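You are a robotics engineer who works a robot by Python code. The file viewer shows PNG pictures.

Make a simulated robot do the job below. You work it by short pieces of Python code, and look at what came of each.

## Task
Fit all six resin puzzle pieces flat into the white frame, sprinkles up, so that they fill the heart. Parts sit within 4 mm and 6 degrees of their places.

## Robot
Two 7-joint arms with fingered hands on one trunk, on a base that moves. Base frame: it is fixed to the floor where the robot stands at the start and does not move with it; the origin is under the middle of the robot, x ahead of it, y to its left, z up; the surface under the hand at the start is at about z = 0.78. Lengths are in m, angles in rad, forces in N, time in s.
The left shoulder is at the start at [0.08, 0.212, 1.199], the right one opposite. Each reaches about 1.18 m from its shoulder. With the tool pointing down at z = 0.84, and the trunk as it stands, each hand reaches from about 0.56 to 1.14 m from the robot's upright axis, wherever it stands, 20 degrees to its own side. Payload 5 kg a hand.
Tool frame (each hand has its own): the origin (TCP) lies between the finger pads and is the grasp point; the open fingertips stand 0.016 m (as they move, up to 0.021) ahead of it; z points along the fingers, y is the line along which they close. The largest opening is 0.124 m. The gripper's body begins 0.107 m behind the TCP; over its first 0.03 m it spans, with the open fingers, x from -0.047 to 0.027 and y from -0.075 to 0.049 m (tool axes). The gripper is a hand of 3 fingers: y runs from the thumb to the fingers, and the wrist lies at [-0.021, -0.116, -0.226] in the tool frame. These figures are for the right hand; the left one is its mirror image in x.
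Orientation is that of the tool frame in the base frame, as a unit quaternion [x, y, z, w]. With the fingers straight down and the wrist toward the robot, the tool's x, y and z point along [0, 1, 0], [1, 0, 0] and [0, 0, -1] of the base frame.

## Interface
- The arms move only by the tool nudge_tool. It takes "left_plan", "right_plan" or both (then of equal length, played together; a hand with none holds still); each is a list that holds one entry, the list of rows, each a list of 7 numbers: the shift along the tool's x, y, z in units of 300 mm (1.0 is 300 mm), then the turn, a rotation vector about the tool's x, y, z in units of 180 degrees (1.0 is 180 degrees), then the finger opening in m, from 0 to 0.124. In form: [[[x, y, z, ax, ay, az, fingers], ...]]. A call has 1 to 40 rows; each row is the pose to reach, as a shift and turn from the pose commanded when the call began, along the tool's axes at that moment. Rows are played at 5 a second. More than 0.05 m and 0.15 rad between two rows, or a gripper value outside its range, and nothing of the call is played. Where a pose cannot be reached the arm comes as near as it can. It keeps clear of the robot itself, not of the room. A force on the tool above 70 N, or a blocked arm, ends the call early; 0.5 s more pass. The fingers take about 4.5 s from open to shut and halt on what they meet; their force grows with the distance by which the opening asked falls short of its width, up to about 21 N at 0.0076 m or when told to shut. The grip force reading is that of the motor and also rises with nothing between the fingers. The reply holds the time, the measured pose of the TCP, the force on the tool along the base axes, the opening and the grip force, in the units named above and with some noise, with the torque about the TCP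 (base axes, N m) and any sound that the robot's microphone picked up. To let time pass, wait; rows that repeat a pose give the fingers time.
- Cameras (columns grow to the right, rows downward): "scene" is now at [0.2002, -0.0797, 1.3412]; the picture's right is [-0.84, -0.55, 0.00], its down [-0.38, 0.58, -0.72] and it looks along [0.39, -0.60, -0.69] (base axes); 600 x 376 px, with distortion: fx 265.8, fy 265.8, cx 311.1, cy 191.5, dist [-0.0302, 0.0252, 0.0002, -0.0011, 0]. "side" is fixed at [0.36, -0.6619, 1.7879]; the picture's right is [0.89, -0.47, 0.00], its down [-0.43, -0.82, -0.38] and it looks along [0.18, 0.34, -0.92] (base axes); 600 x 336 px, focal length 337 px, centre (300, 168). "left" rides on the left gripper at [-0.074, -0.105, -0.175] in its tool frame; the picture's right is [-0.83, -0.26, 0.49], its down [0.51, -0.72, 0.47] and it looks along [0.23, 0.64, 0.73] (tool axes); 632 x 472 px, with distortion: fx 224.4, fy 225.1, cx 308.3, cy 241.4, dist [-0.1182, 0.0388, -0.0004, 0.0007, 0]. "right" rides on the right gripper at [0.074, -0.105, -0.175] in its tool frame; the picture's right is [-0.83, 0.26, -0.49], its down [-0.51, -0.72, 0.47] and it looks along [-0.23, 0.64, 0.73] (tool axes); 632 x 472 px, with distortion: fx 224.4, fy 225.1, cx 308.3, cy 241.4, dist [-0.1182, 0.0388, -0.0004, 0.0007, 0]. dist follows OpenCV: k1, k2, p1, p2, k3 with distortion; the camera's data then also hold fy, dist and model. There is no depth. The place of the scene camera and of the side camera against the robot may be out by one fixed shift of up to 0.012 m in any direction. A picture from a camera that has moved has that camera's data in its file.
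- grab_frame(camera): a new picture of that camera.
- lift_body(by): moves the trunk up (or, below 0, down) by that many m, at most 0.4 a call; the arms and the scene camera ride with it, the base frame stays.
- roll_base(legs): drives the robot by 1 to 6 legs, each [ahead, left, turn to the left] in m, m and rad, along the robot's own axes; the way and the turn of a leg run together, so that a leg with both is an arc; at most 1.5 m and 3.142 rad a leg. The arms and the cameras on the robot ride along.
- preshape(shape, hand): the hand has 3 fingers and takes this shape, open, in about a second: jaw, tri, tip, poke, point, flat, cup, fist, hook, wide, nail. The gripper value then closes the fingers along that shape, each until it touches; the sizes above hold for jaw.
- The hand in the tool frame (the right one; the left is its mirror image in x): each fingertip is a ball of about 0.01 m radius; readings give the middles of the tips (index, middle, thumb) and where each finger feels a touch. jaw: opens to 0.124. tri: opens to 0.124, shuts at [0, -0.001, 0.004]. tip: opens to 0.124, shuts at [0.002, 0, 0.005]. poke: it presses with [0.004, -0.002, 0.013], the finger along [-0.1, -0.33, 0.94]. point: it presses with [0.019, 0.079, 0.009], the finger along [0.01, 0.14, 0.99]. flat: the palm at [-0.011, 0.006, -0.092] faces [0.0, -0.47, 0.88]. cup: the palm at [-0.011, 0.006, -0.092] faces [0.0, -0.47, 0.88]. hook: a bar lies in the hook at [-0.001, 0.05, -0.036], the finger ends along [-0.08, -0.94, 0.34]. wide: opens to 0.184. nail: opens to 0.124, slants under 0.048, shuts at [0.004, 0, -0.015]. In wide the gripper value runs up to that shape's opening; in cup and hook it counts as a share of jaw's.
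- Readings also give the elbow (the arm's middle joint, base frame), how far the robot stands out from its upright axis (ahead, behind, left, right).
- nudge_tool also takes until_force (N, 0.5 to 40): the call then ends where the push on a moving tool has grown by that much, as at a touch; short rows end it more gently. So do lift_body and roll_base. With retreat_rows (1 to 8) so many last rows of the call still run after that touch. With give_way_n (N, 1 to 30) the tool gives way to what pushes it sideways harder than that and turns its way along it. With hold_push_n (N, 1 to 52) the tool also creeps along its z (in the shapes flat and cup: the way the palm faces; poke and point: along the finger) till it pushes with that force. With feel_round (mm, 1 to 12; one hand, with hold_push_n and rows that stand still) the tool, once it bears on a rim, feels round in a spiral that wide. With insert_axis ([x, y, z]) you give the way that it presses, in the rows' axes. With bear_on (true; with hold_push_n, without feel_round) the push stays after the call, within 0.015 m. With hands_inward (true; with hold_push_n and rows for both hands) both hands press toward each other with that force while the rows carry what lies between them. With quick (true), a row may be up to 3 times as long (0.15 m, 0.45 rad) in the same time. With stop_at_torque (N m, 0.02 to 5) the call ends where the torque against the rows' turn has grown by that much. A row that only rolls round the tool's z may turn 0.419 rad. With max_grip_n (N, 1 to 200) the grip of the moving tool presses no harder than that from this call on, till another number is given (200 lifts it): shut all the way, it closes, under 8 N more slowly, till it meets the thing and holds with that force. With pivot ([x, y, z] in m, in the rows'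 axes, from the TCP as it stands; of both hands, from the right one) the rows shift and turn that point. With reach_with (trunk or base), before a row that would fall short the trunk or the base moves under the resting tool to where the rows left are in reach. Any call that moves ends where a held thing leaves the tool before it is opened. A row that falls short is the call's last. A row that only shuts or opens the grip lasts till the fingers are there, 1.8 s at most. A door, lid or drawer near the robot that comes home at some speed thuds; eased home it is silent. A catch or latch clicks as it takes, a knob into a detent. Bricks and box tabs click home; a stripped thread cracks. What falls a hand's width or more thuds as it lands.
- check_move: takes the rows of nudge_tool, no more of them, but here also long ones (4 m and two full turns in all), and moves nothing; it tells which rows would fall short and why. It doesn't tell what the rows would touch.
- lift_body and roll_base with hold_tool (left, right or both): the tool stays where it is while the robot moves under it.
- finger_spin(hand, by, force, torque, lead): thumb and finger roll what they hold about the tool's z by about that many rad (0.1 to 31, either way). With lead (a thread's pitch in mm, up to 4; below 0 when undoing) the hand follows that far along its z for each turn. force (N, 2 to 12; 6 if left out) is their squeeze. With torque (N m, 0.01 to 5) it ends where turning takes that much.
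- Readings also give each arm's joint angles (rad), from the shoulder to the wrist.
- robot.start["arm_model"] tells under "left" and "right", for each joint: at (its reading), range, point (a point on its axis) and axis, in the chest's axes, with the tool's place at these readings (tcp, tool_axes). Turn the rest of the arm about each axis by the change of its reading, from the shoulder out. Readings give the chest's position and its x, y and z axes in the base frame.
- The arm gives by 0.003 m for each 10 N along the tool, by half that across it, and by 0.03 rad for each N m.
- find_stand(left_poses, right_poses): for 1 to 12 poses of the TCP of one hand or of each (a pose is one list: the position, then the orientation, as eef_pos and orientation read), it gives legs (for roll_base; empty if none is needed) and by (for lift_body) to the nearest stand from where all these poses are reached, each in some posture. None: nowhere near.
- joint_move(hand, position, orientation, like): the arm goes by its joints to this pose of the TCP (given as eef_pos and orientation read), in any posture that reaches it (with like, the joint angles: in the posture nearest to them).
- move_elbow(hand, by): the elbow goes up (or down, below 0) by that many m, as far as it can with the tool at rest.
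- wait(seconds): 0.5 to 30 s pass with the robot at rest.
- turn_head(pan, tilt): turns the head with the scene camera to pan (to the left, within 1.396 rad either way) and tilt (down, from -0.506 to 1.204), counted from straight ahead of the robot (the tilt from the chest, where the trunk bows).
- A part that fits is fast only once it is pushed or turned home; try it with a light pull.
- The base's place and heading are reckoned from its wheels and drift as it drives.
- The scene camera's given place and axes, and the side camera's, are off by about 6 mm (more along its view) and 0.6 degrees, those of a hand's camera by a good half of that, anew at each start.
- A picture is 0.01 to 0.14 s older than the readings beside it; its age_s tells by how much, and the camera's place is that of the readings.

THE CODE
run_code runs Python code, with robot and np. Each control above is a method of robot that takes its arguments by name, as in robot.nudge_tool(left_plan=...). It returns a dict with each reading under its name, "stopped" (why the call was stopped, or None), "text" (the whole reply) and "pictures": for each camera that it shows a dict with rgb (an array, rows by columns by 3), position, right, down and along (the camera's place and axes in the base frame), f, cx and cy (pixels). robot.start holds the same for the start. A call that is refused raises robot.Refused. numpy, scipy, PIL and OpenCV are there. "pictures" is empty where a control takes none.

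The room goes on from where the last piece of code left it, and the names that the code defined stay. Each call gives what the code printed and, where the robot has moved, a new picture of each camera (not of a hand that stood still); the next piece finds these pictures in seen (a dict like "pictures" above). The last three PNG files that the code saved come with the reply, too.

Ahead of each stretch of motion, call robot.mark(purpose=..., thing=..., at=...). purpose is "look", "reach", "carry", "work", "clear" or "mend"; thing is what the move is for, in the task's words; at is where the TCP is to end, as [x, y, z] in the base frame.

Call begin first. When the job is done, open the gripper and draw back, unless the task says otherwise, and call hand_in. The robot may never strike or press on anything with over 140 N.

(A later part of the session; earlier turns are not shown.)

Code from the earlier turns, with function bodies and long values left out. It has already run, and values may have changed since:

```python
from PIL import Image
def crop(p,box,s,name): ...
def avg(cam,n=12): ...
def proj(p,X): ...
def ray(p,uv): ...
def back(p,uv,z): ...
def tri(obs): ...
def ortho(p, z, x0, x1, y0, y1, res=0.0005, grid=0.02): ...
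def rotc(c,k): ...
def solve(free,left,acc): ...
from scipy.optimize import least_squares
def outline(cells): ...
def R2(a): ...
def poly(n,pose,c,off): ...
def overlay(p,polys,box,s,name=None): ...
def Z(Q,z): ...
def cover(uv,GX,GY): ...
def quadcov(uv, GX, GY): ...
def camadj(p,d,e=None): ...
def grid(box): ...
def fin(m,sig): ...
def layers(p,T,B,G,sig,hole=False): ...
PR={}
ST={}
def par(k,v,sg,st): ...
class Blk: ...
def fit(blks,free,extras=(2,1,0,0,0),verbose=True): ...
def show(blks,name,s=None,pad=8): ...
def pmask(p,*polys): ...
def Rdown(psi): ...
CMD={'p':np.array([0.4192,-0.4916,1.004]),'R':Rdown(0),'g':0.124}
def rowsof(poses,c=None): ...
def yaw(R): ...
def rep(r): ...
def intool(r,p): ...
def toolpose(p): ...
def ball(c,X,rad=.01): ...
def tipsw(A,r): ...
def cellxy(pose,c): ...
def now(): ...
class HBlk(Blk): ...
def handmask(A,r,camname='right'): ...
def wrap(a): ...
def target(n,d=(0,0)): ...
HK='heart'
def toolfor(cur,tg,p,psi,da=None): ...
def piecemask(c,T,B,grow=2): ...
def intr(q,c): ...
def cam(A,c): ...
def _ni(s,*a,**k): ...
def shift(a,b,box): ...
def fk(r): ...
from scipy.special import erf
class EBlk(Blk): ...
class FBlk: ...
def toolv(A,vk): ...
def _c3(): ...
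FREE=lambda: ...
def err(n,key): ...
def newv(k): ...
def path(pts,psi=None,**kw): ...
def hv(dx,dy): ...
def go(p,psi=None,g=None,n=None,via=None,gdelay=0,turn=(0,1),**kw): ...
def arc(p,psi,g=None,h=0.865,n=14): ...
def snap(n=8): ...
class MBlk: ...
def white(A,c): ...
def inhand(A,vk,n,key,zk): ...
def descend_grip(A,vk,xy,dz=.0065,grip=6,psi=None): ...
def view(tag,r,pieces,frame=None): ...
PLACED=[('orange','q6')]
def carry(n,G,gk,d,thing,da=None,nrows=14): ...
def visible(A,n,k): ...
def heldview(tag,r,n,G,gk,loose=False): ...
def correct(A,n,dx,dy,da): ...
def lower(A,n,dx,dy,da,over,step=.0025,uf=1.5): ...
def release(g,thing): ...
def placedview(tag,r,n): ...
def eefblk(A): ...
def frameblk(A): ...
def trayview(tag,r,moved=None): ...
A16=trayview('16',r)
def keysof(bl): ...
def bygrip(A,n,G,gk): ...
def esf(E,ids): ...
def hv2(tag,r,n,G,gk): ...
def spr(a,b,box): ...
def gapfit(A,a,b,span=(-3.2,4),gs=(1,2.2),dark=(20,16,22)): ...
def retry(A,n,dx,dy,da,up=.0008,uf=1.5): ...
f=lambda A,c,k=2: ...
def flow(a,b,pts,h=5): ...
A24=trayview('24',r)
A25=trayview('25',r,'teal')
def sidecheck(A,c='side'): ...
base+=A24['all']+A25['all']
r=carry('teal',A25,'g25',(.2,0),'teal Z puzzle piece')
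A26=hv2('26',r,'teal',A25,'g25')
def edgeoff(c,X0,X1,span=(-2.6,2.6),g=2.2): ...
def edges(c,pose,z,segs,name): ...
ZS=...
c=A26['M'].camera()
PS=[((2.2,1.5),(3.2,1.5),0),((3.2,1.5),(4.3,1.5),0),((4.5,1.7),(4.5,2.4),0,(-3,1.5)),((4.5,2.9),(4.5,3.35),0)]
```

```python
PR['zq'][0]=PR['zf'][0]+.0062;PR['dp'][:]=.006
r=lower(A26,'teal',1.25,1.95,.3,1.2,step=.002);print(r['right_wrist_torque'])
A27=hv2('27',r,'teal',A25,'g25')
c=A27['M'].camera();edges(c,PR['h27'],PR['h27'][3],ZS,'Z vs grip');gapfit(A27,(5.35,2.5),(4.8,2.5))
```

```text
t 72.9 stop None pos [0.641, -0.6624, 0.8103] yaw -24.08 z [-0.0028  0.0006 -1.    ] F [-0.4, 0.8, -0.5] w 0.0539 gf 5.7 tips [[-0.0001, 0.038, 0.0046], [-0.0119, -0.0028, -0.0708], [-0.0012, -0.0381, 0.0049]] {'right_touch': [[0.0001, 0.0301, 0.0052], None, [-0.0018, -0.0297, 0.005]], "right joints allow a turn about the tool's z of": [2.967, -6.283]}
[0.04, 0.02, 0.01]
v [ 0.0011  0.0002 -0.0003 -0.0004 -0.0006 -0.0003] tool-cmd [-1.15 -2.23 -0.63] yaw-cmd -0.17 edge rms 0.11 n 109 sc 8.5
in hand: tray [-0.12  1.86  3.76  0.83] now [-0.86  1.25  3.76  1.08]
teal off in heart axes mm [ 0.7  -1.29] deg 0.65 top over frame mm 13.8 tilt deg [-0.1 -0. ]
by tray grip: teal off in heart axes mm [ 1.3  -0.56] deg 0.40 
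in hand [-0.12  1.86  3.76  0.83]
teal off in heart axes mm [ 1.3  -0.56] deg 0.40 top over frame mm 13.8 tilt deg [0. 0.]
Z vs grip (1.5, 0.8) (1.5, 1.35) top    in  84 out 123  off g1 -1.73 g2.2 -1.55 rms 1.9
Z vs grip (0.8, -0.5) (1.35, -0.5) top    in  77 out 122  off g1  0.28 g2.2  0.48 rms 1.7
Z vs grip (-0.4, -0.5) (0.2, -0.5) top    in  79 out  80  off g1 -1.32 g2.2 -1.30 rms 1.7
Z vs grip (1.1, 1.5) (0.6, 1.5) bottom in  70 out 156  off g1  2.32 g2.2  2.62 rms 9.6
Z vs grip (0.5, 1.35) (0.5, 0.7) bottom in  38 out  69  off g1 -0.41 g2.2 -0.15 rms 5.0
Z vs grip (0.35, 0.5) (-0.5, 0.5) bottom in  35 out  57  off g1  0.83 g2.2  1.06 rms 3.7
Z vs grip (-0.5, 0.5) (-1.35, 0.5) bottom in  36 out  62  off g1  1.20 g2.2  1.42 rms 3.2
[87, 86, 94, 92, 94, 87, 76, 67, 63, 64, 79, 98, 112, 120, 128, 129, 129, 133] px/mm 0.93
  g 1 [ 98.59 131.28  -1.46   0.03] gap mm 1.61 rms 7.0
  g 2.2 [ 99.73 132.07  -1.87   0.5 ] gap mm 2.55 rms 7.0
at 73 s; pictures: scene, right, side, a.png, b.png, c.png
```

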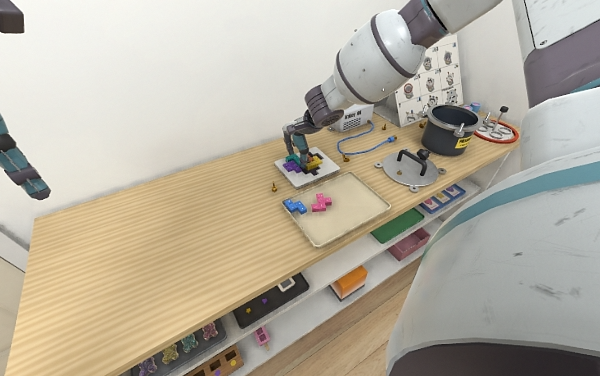

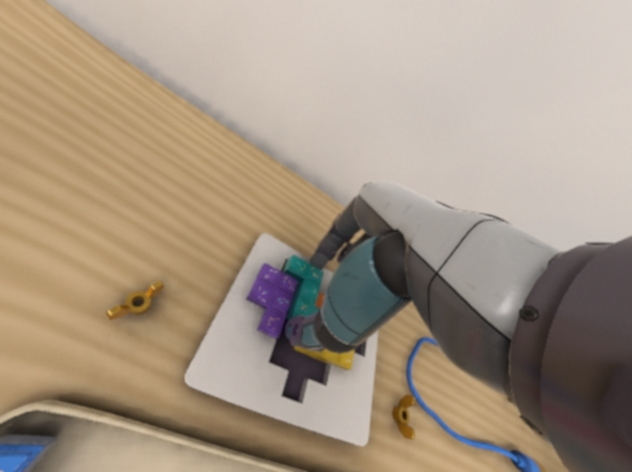

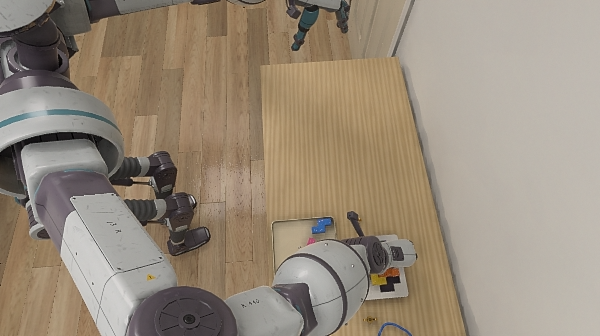

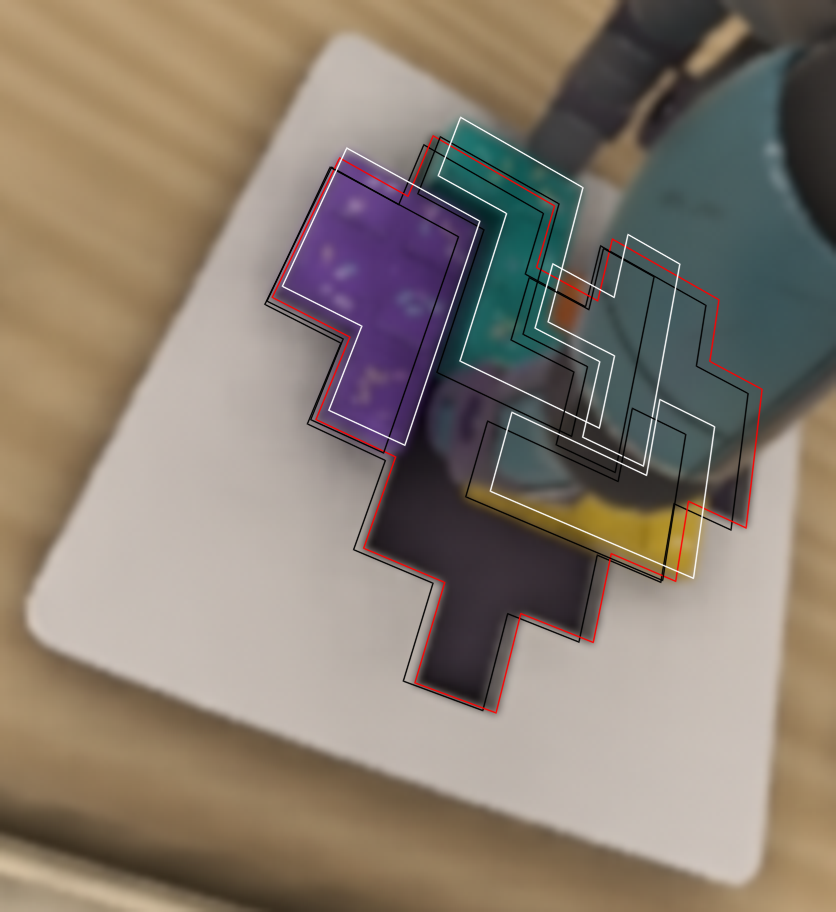

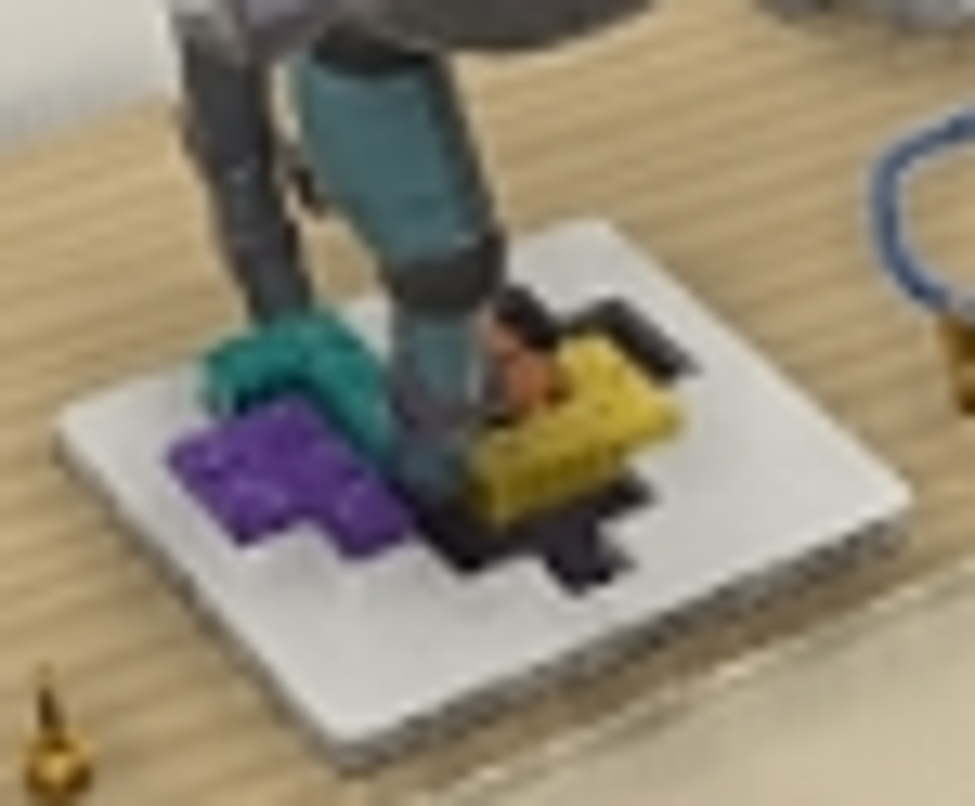

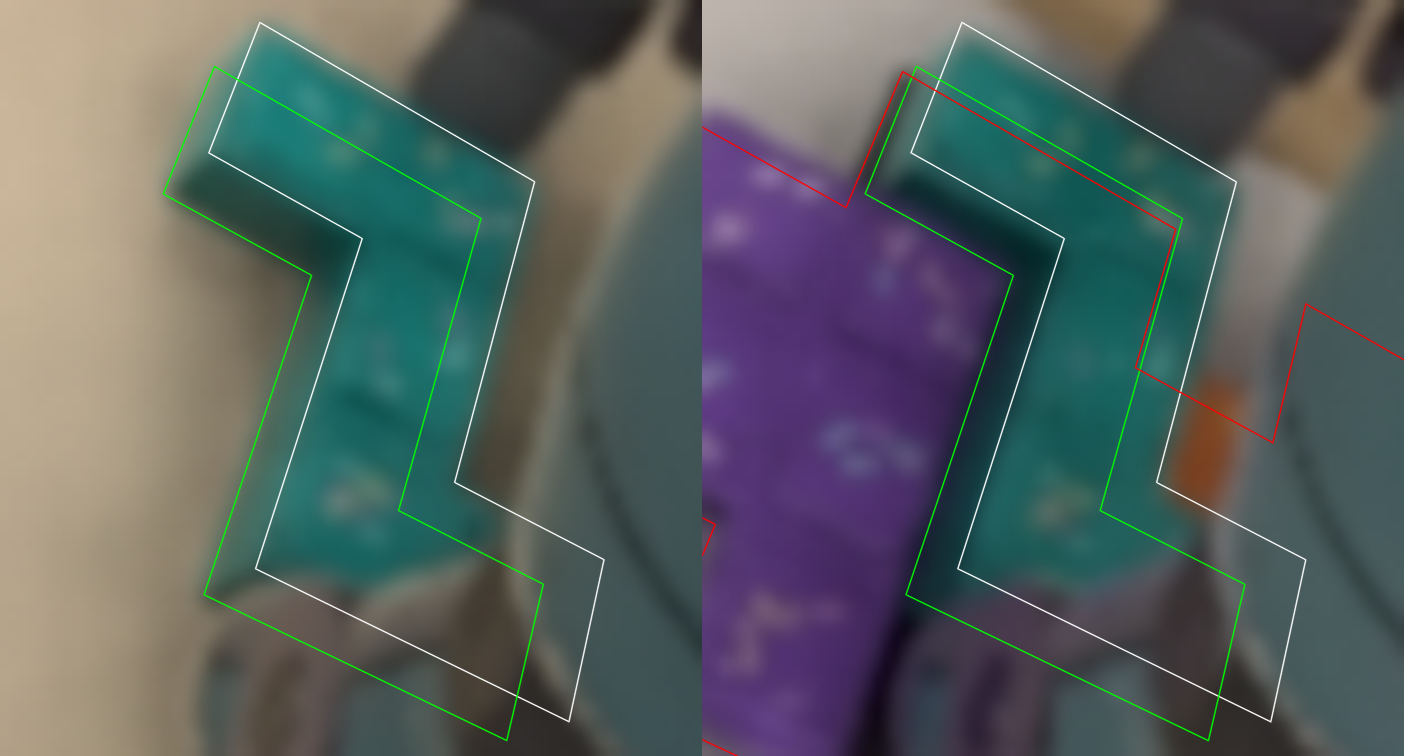

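```python
xy,psi=correct(A27,'teal',-.2,2.2,0);z0=CMD['p'][2]
r=path([(*(xy+CMD['p'][:2])/2,z0+.0006,0.),(*xy,z0+.0003,0.)]);print(r['right_wrist_torque'])
A28=hv2('28',r,'teal',A25,'g25')
c=A28['M'].camera();edges(c,PR['h28'],PR['h28'][3],ZS[:2],'Z vs grip');gapfit(A28,(5.35,2.5),(4.85,2.5))
Image.fromarray(np.hstack([overlay(f(A,'right',1.3),[],(275,250,330,330),9) for A in(A26,A27,A28)])).save('a.png')
```

```text
t 73.6 stop None pos [0.6432, -0.6599, 0.8124] yaw -24.08 z [-0.0034 -0.0022 -1.    ] F [-0.2, 0.6, -0.5] w 0.0539 gf 5.7 tips [[-0.0001, 0.038, 0.0046], [-0.0119, -0.0028, -0.0708], [-0.0012, -0.0381, 0.0049]] {'right_touch': [[-0.0003, 0.0302, 0.0048], None, [-0.0011, -0.029, 0.0046]], "right joints allow a turn about the tool's z of": [2.967, -6.283]}
[0.0, 0.0, 0.01]
v [ 0.0003  0.0001  0.0003 -0.0017  0.0002 -0.0002] tool-cmd [-0.75 -2.32 -1.22] yaw-cmd -0.16 edge rms 0.11 n 112 sc 9.7
in hand: tray [-0.12  1.86  3.76  0.83] now [-0.9   1.21  3.76  0.87]
teal off in heart axes mm [0.85 0.94] deg 0.46 top over frame mm 13.5 tilt deg [-0.1  0. ]
by tray grip: teal off in heart axes mm [1.5  1.72] deg 0.41 
in hand [-0.12  1.86  3.76  0.83]
teal off in heart axes mm [1.5  1.72] deg 0.41 top over frame mm 13.5 tilt deg [0. 0.]
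Z vs grip (1.5, 0.8) (1.5, 1.35) top    in  82 out 121  off g1 -1.70 g2.2 -1.50 rms 2.1
Z vs grip (0.8, -0.5) (1.35, -0.5) top    in  76 out 119  off g1  0.26 g2.2  0.46 rms 2.0
[79, 75, 82, 83, 89, 89, 96, 98, 101, 104, 104, 109, 107, 112, 112, 115, 116, 117] px/mm 0.92
  g 1 [ 89.24 112.82  -1.07  -1.07] gap mm -0.00 rms 8.0
  g 2.2 [ 89.14 112.82  -1.    -1.  ] gap mm -0.00 rms 8.0
at 74 s; pictures: scene, side, b.png, c.png, a.png
```

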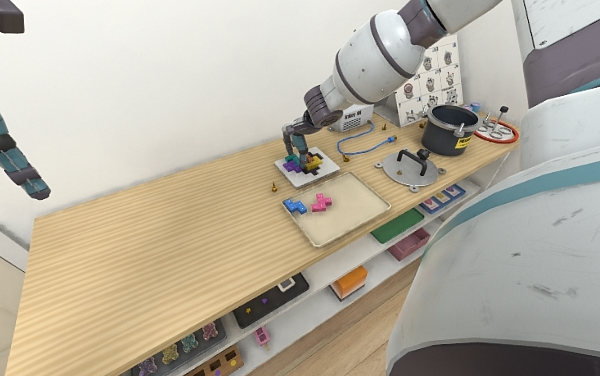

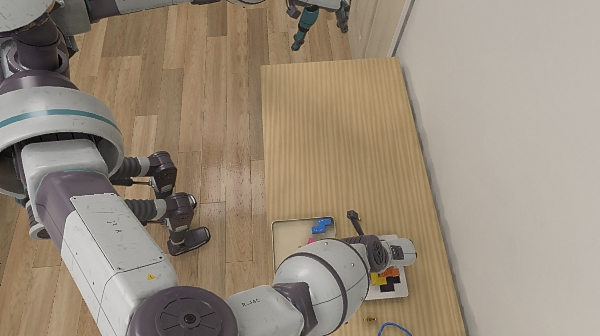

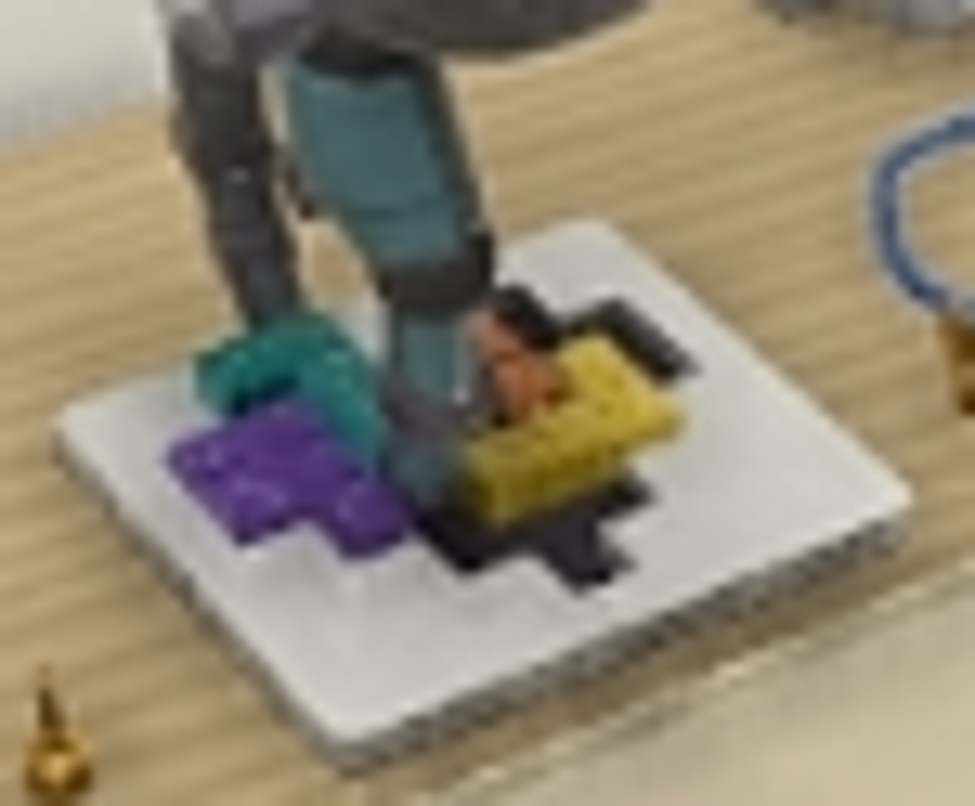

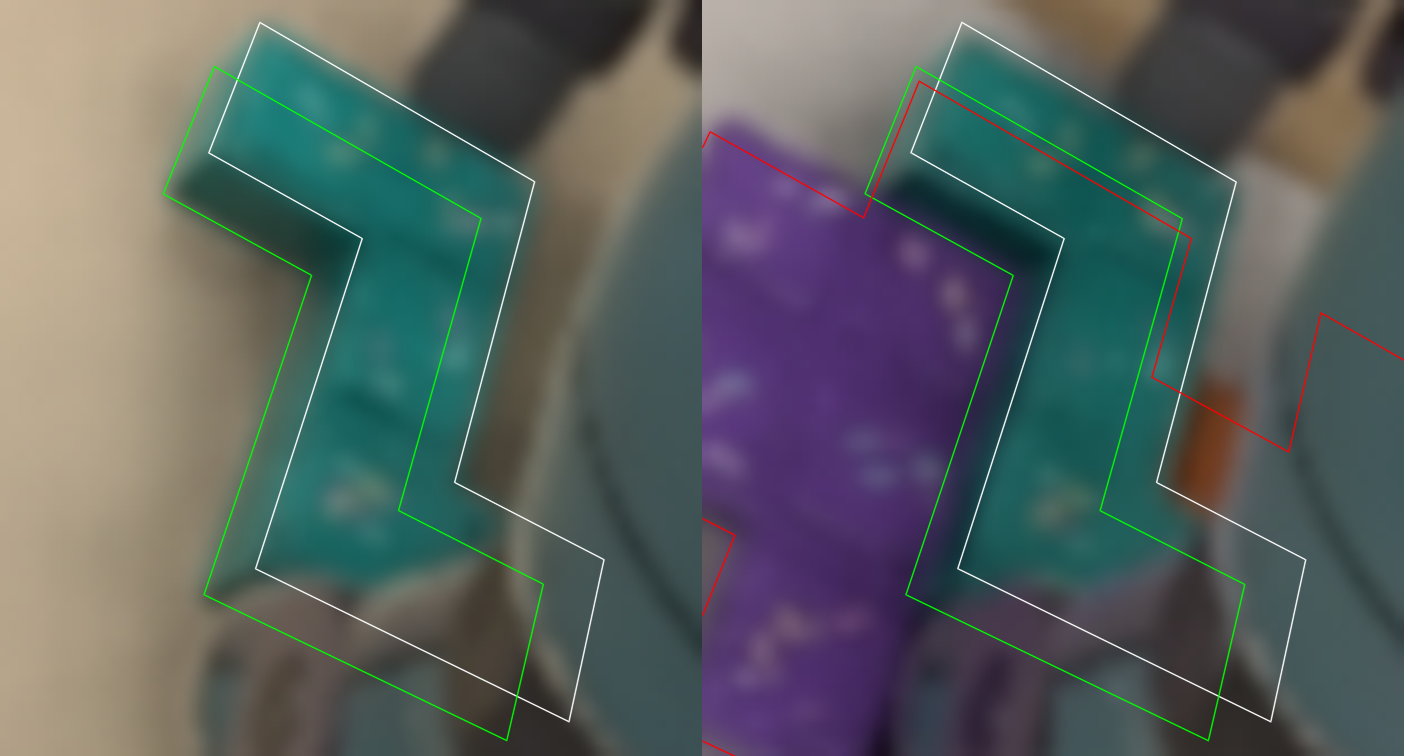

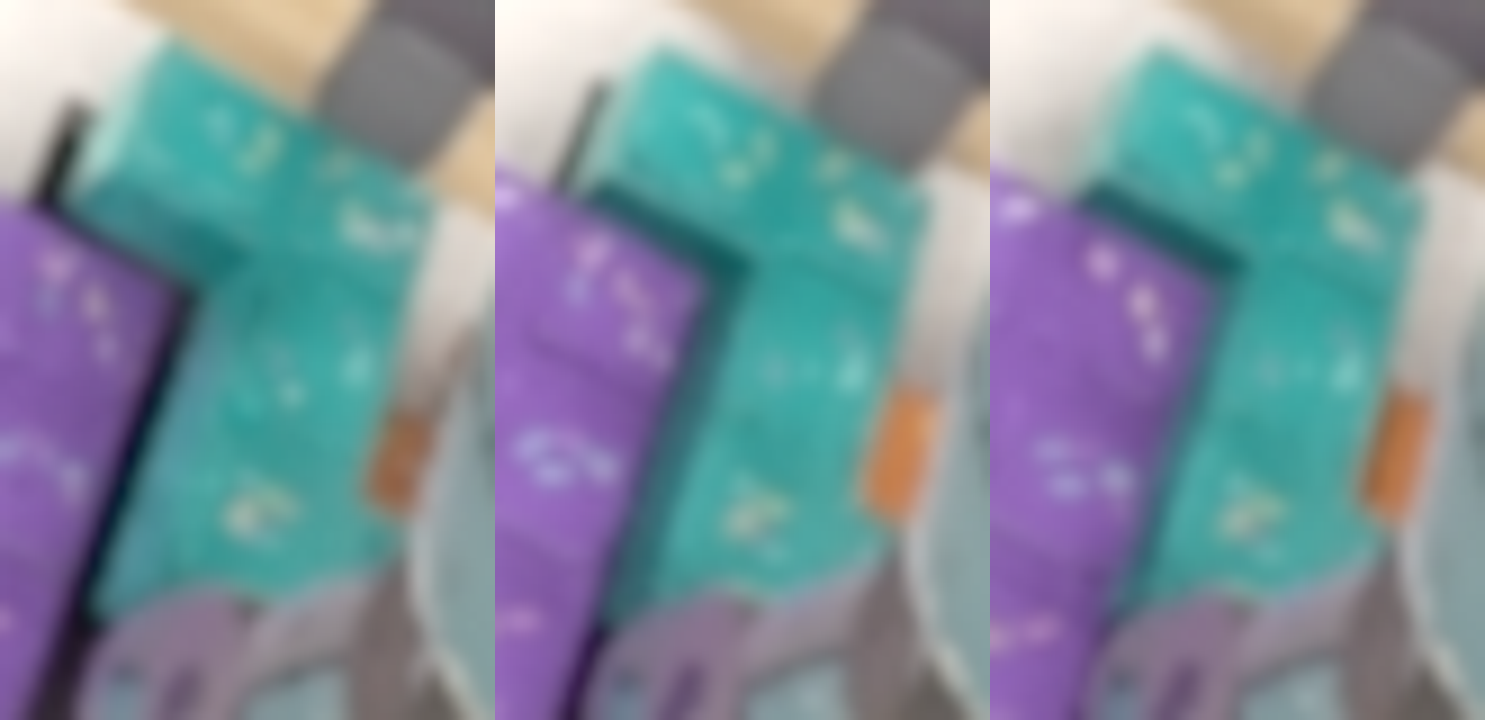

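```python
xy,psi=correct(A28,'teal',-.45,-.8,0);z0=CMD['p'][2]
r=path([(*xy,z0-d*1e-3,0.) for d in(-.2,.3,1.2,2.2,3.2,4.2,5.2,6.2,7)],until_force=2);print(z0-CMD['p'][2],r['right_wrist_torque'])
A29=hv2('29',r,'teal',A25,'g25')
c=A29['M'].camera();edges(c,PR['h29'],PR['h29'][3],ZS[:2],'Z vs grip');gapfit(A29,(5.35,2.5),(4.85,2.5))
Image.fromarray(np.hstack([overlay(f(A,'right',1.3),[],(275,250,330,330),9) for A in(A27,A28,A29)])).save('a.png')
```

```text
t 75.4 stop stopped in row 7 (right hand): the force on the tool changed by as much as was asked; the commanded pose now lies on the row's line, as far along as the tool got pos [0.6408, -0.6612, 0.8083] yaw -24.08 z [-0.0028  0.0006 -1.    ] F [0.5, 0.1, -0.1] w 0.0544 gf 5.8 tips [[-0.0001, 0.038, 0.0046], [-0.0119, -0.0028, -0.0708], [-0.0012, -0.0381, 0.0049]] {'right_touch': [[0.0006, 0.03, 0.0045], None, [-0.0001, -0.029, 0.0035]], "right joints allow a turn about the tool's z of": [2.967, -6.283], 'stopped in row 7 (right hand)': "the force on the tool changed by as much as was asked; the commanded pose now lies on the row's line, as far along as the tool got"}
0.003177014677113066 [0.02, -0.04, 0.04]
v [-0.0003 -0.0014 -0.0003 -0.0014  0.0001 -0.0009] tool-cmd [-1.02 -1.77 -0.11] yaw-cmd -0.16 edge rms 0.11 n 114 sc 11.4
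in hand: tray [-0.12  1.86  3.76  0.83] now [-0.91  1.31  3.76  0.62]
teal off in heart axes mm [0.04 0.52] deg 0.20 top over frame mm 11.4 tilt deg [-0.1 -0. ]
by tray grip: teal off in heart axes mm [0.59 1.31] deg 0.41 
in hand [-0.12  1.86  3.76  0.83]
teal off in heart axes mm [0.59 1.31] deg 0.41 top over frame mm 11.4 tilt deg [0. 0.]
Z vs grip (1.5, 0.8) (1.5, 1.35) top    in  79 out 131  off g1 -0.88 g2.2 -0.62 rms 2.1
Z vs grip (0.8, -0.5) (1.35, -0.5) top    in  78 out 117  off g1  0.16 g2.2  0.35 rms 1.9
[84, 89, 90, 91, 97, 97, 103, 102, 106, 106, 109, 111, 113, 117, 117, 119, 118, 123] px/mm 0.93
  g 1 [100.83 120.74   0.26   0.26] gap mm -0.00 rms 9.6
  g 2.2 [100.83 120.74   0.33   0.33] gap mm 0.00 rms 9.6
at 75 s; pictures: scene, side, b.png, c.png, a.png
```

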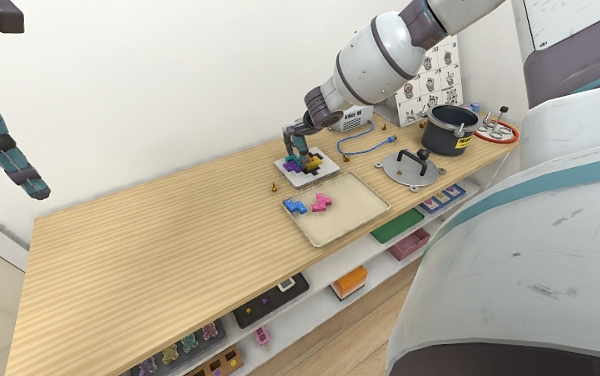

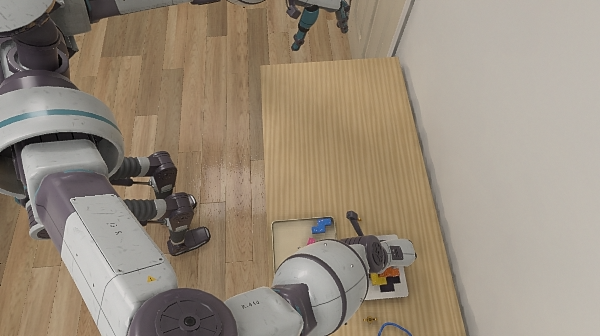

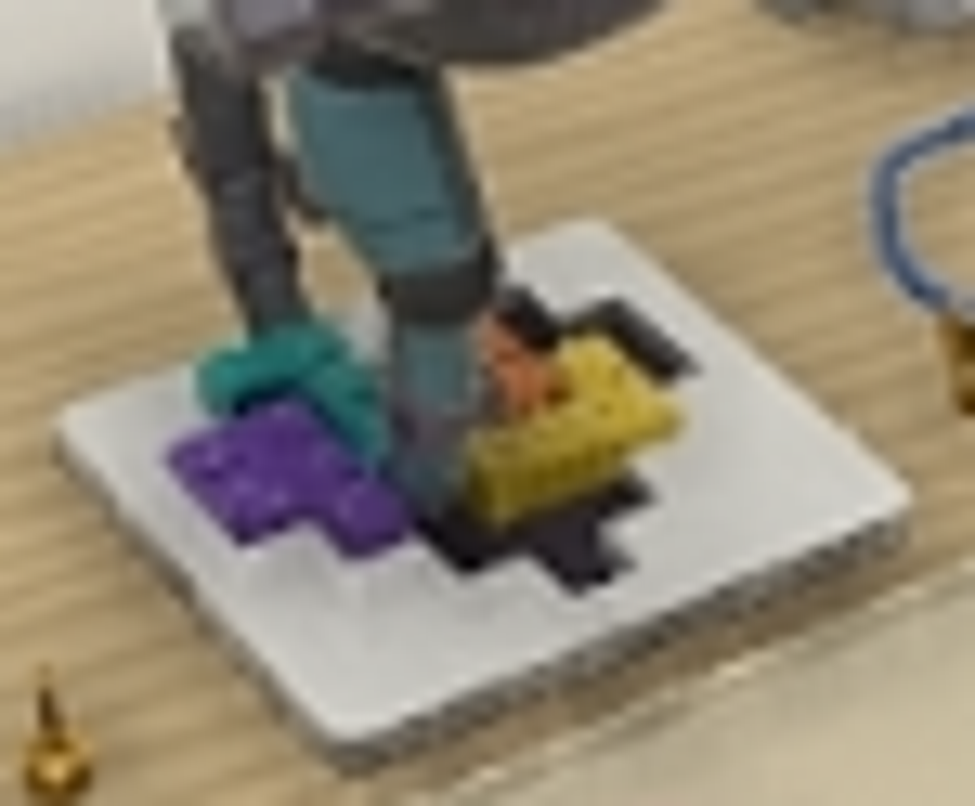

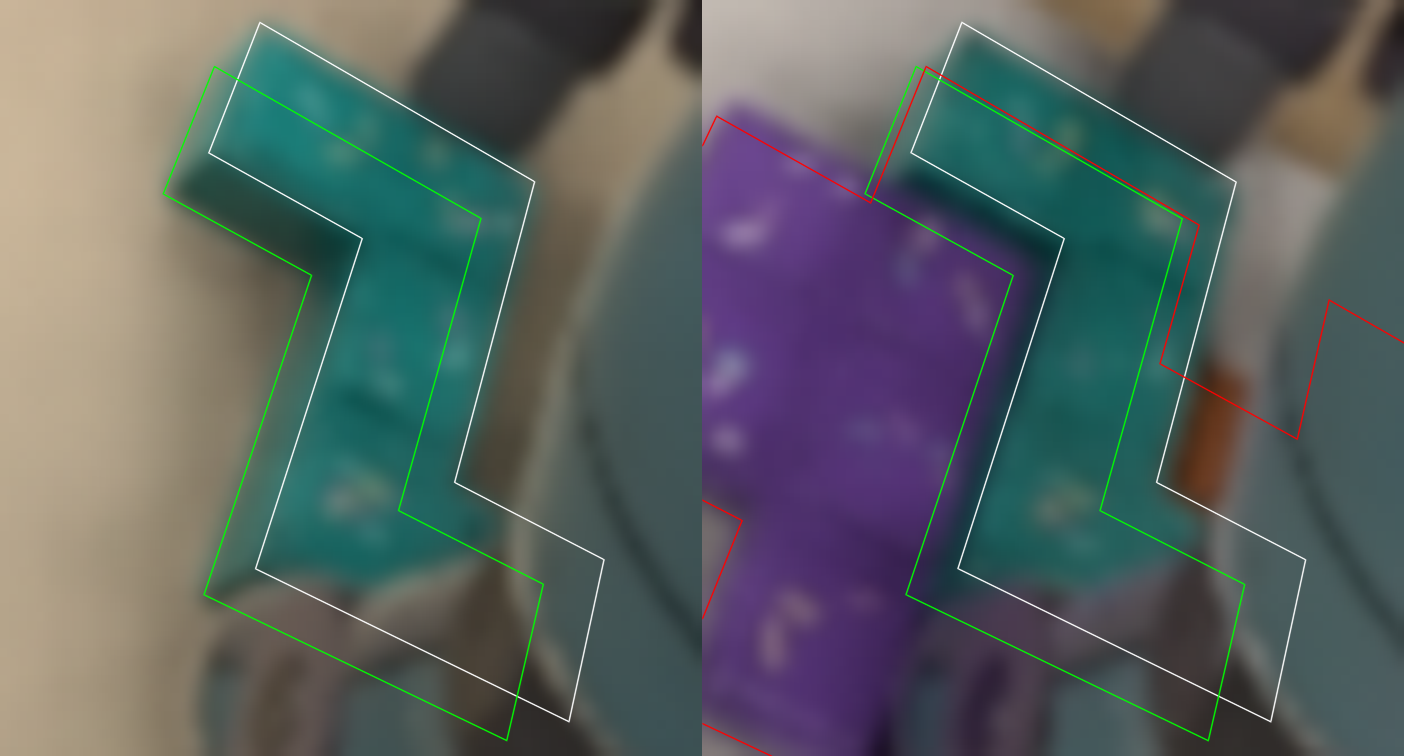

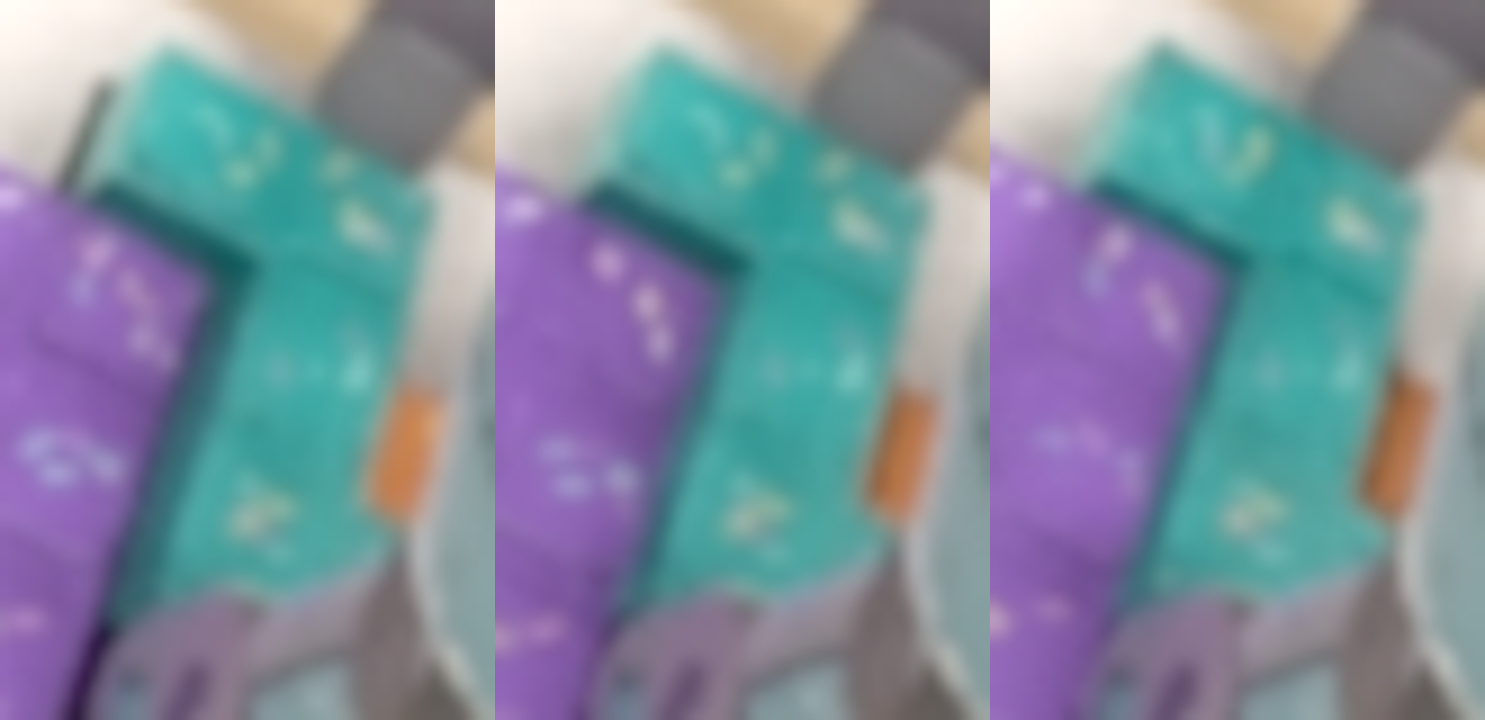

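```python
xy,psi=correct(A29,'teal',.3,-1.15,0);z0=CMD['p'][2]
r=path([(*xy,z0+.0007,0.)])
A30=hv2('30',r,'teal',A25,'g25')
c=A30['M'].camera();edges(c,PR['h30'],PR['h30'][3],ZS[:2],'Z vs grip');gapfit(A30,(5.35,2.5),(4.85,2.5))
Image.fromarray(np.hstack([overlay(f(A,'right',1.3),[],(275,250,330,330),9) for A in(A27,A29,A30)])).save('a.png')
```

```text
t 75.8 stop None pos [0.6409, -0.6609, 0.8087] yaw -24.08 z [-0.0028  0.0006 -1.    ] F [0.1, 0.8, -0.8] w 0.0544 gf 5.8 tips [[-0.0001, 0.038, 0.0046], [-0.0119, -0.0028, -0.0708], [-0.0012, -0.0381, 0.0049]] {'right_touch': [[-0.0009, 0.0309, 0.0055], None, [0.0, -0.0281, 0.0041]], "right joints allow a turn about the tool's z of": [2.967, -6.283]}
v [-0.0006 -0.0008  0.0005 -0.0015  0.0002 -0.0011] tool-cmd [-0.41 -1.44 -0.87] yaw-cmd -0.16 edge rms 0.10 n 113 sc 10.0
in hand: tray [-0.12  1.86  3.76  0.83] now [-0.64  1.3   3.76  1.08]
teal off in heart axes mm [0.76 0.19] deg 0.66 top over frame mm 11.4 tilt deg [-0.1 -0. ]
by tray grip: teal off in heart axes mm [1.31 0.71] deg 0.41 
in hand [-0.12  1.86  3.76  0.83]
teal off in heart axes mm [1.31 0.71] deg 0.41 top over frame mm 11.3 tilt deg [0. 0.]
Z vs grip (1.5, 0.8) (1.5, 1.35) top    in  83 out 131  off g1 -1.29 g2.2 -1.07 rms 1.9
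Z vs grip (0.8, -0.5) (1.35, -0.5) top    in  74 out 115  off g1  0.24 g2.2  0.44 rms 1.5
[82, 82, 85, 86, 92, 93, 94, 96, 95, 100, 100, 106, 111, 118, 123, 122, 123, 128] px/mm 0.93
  g 1 [ 94.44 126.1    0.81   0.81] gap mm 0.00 rms 8.0
  g 2.2 [ 94.46 126.16   0.91   0.91] gap mm 0.00 rms 8.0
at 76 s; pictures: scene, side, b.png, c.png, a.png
```

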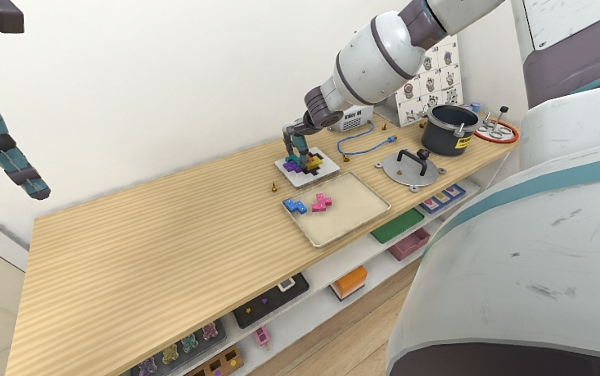

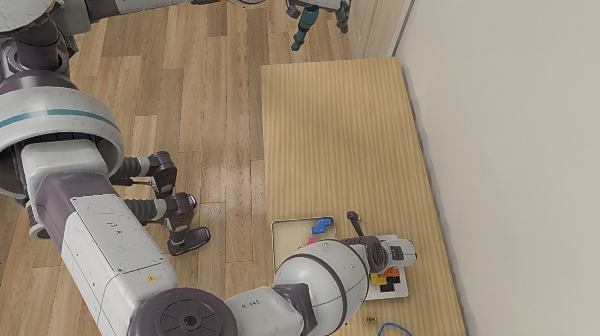

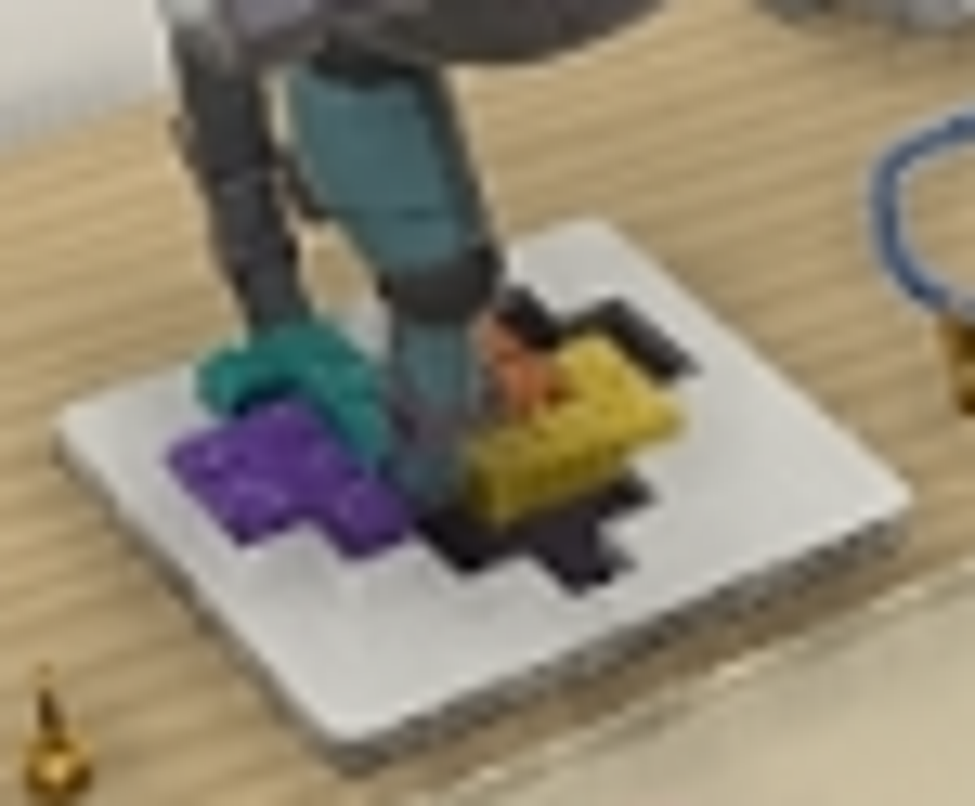

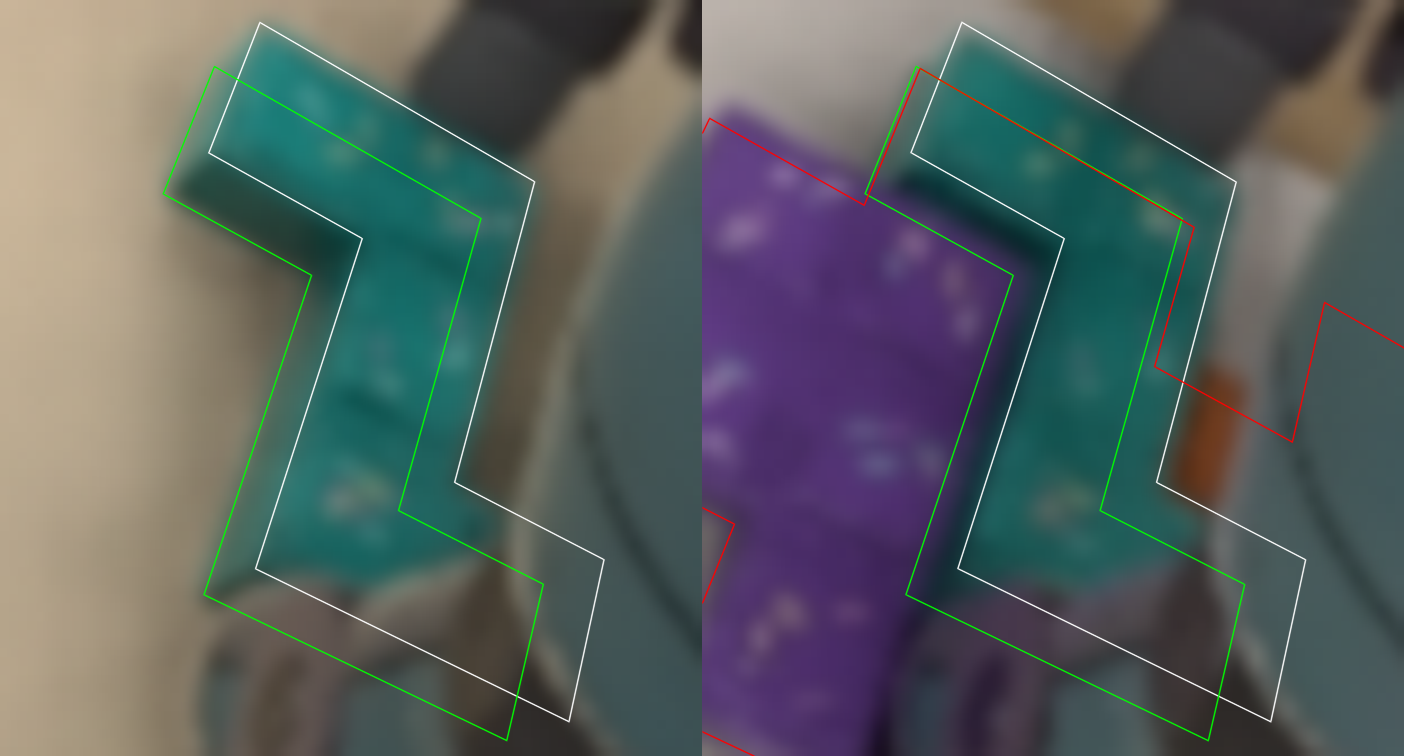

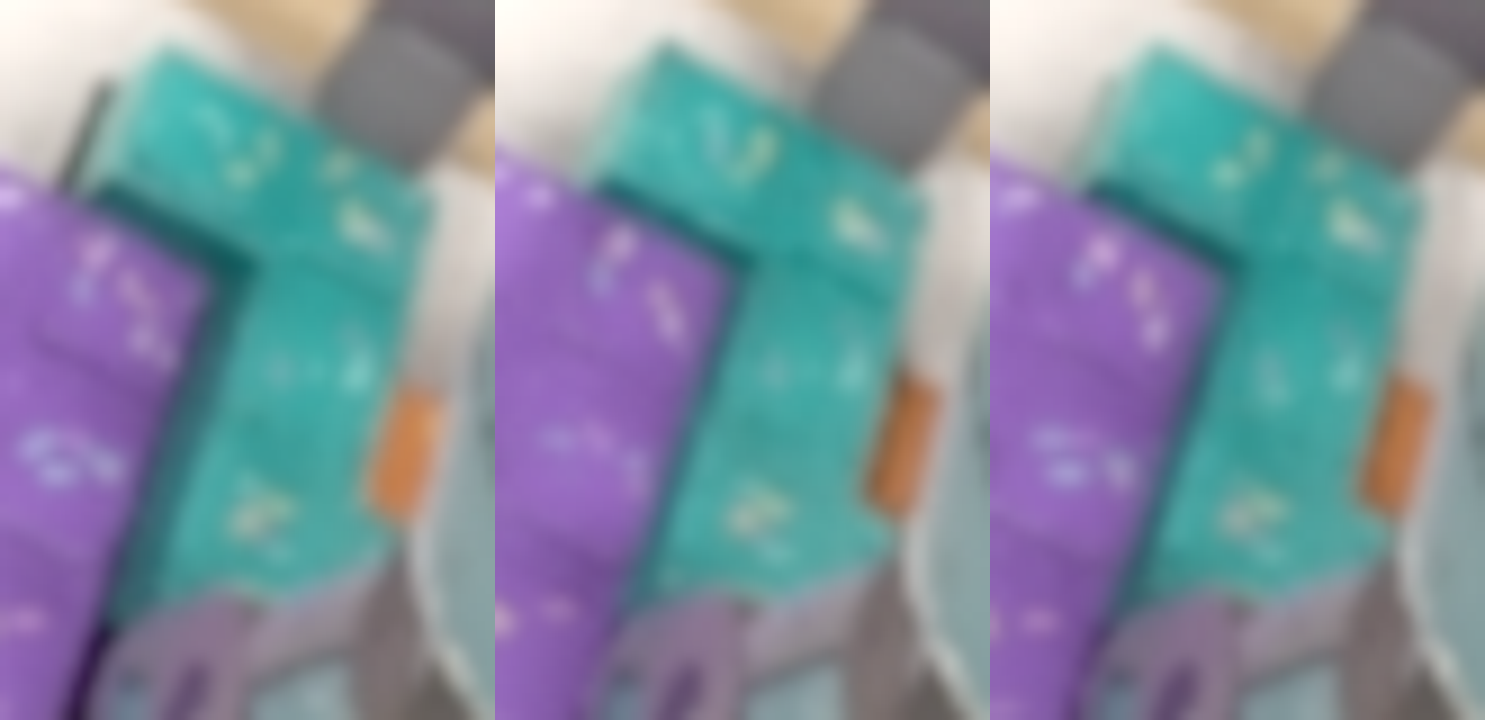

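```python
xy,psi=correct(A30,'teal',-.1,-.25,0);z0=CMD['p'][2]
r=path([(*xy,z0-d*1e-3,0.) for d in(.8,1.6,2.4,3.2,4,4.8,5.6)],until_force=2);print(z0-CMD['p'][2],r['right_wrist_torque'])
A31=hv2('31',r,'teal',A25,'g25')
c=A31['M'].camera();edges(c,PR['h31'],PR['h31'][3],ZS[:2],'Z vs grip')
Image.fromarray(np.hstack([overlay(f(A,'right',1.3),[],(275,250,330,330),9) for A in(A29,A30,A31)])).save('a.png')
```

```text
t 77.0 stop stopped in row 4 (right hand): the force on the tool changed by as much as was asked; the commanded pose now lies on the row's line, as far along as the tool got pos [0.6406, -0.6612, 0.8076] yaw -24.08 z [-0.0017 -0.0011 -1.    ] F [0.1, 0.2, -1.0] w 0.0545 gf 5.7 tips [[-0.0005, 0.0367, 0.0057], [-0.0119, -0.0028, -0.0708], [-0.0012, -0.0381, 0.0049]] {'right_touch': [[-0.0005, 0.031, 0.0055], None, [0.0001, -0.0294, 0.0044]], "right joints allow a turn about the tool's z of": [2.967, -6.283], 'stopped in row 4 (right hand)': "the force on the tool changed by as much as was asked; the commanded pose now lies on the row's line, as far along as the tool got"}
0.0008253923722195688 [0.05, -0.03, 0.01]
v [-0.0001 -0.001  -0.0002 -0.0001 -0.0006 -0.0003] tool-cmd [-0.73 -1.77 -0.11] yaw-cmd -0.17 edge rms 0.10 n 113 sc 10.4
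in hand: tray [-0.12  1.86  3.76  0.83] now [-0.81  1.46  3.75  1.7 ]
teal off in heart axes mm [ 0.66 -0.65] deg 1.27 top over frame mm 11.3 tilt deg [-0.2 -0.1]
by tray grip: teal off in heart axes mm [1.05 0.03] deg 0.40 
in hand [-0.12  1.86  3.76  0.83]
teal off in heart axes mm [1.05 0.03] deg 0.40 top over frame mm 11.3 tilt deg [0. 0.]
Z vs grip (1.5, 0.8) (1.5, 1.35) top    in  84 out 131  off g1 -1.26 g2.2 -1.04 rms 1.3
Z vs grip (0.8, -0.5) (1.35, -0.5) top    in  73 out 112  off g1  0.25 g2.2  0.44 rms 1.6
at 77 s; pictures: scene, side, b.png, c.png, a.png
```

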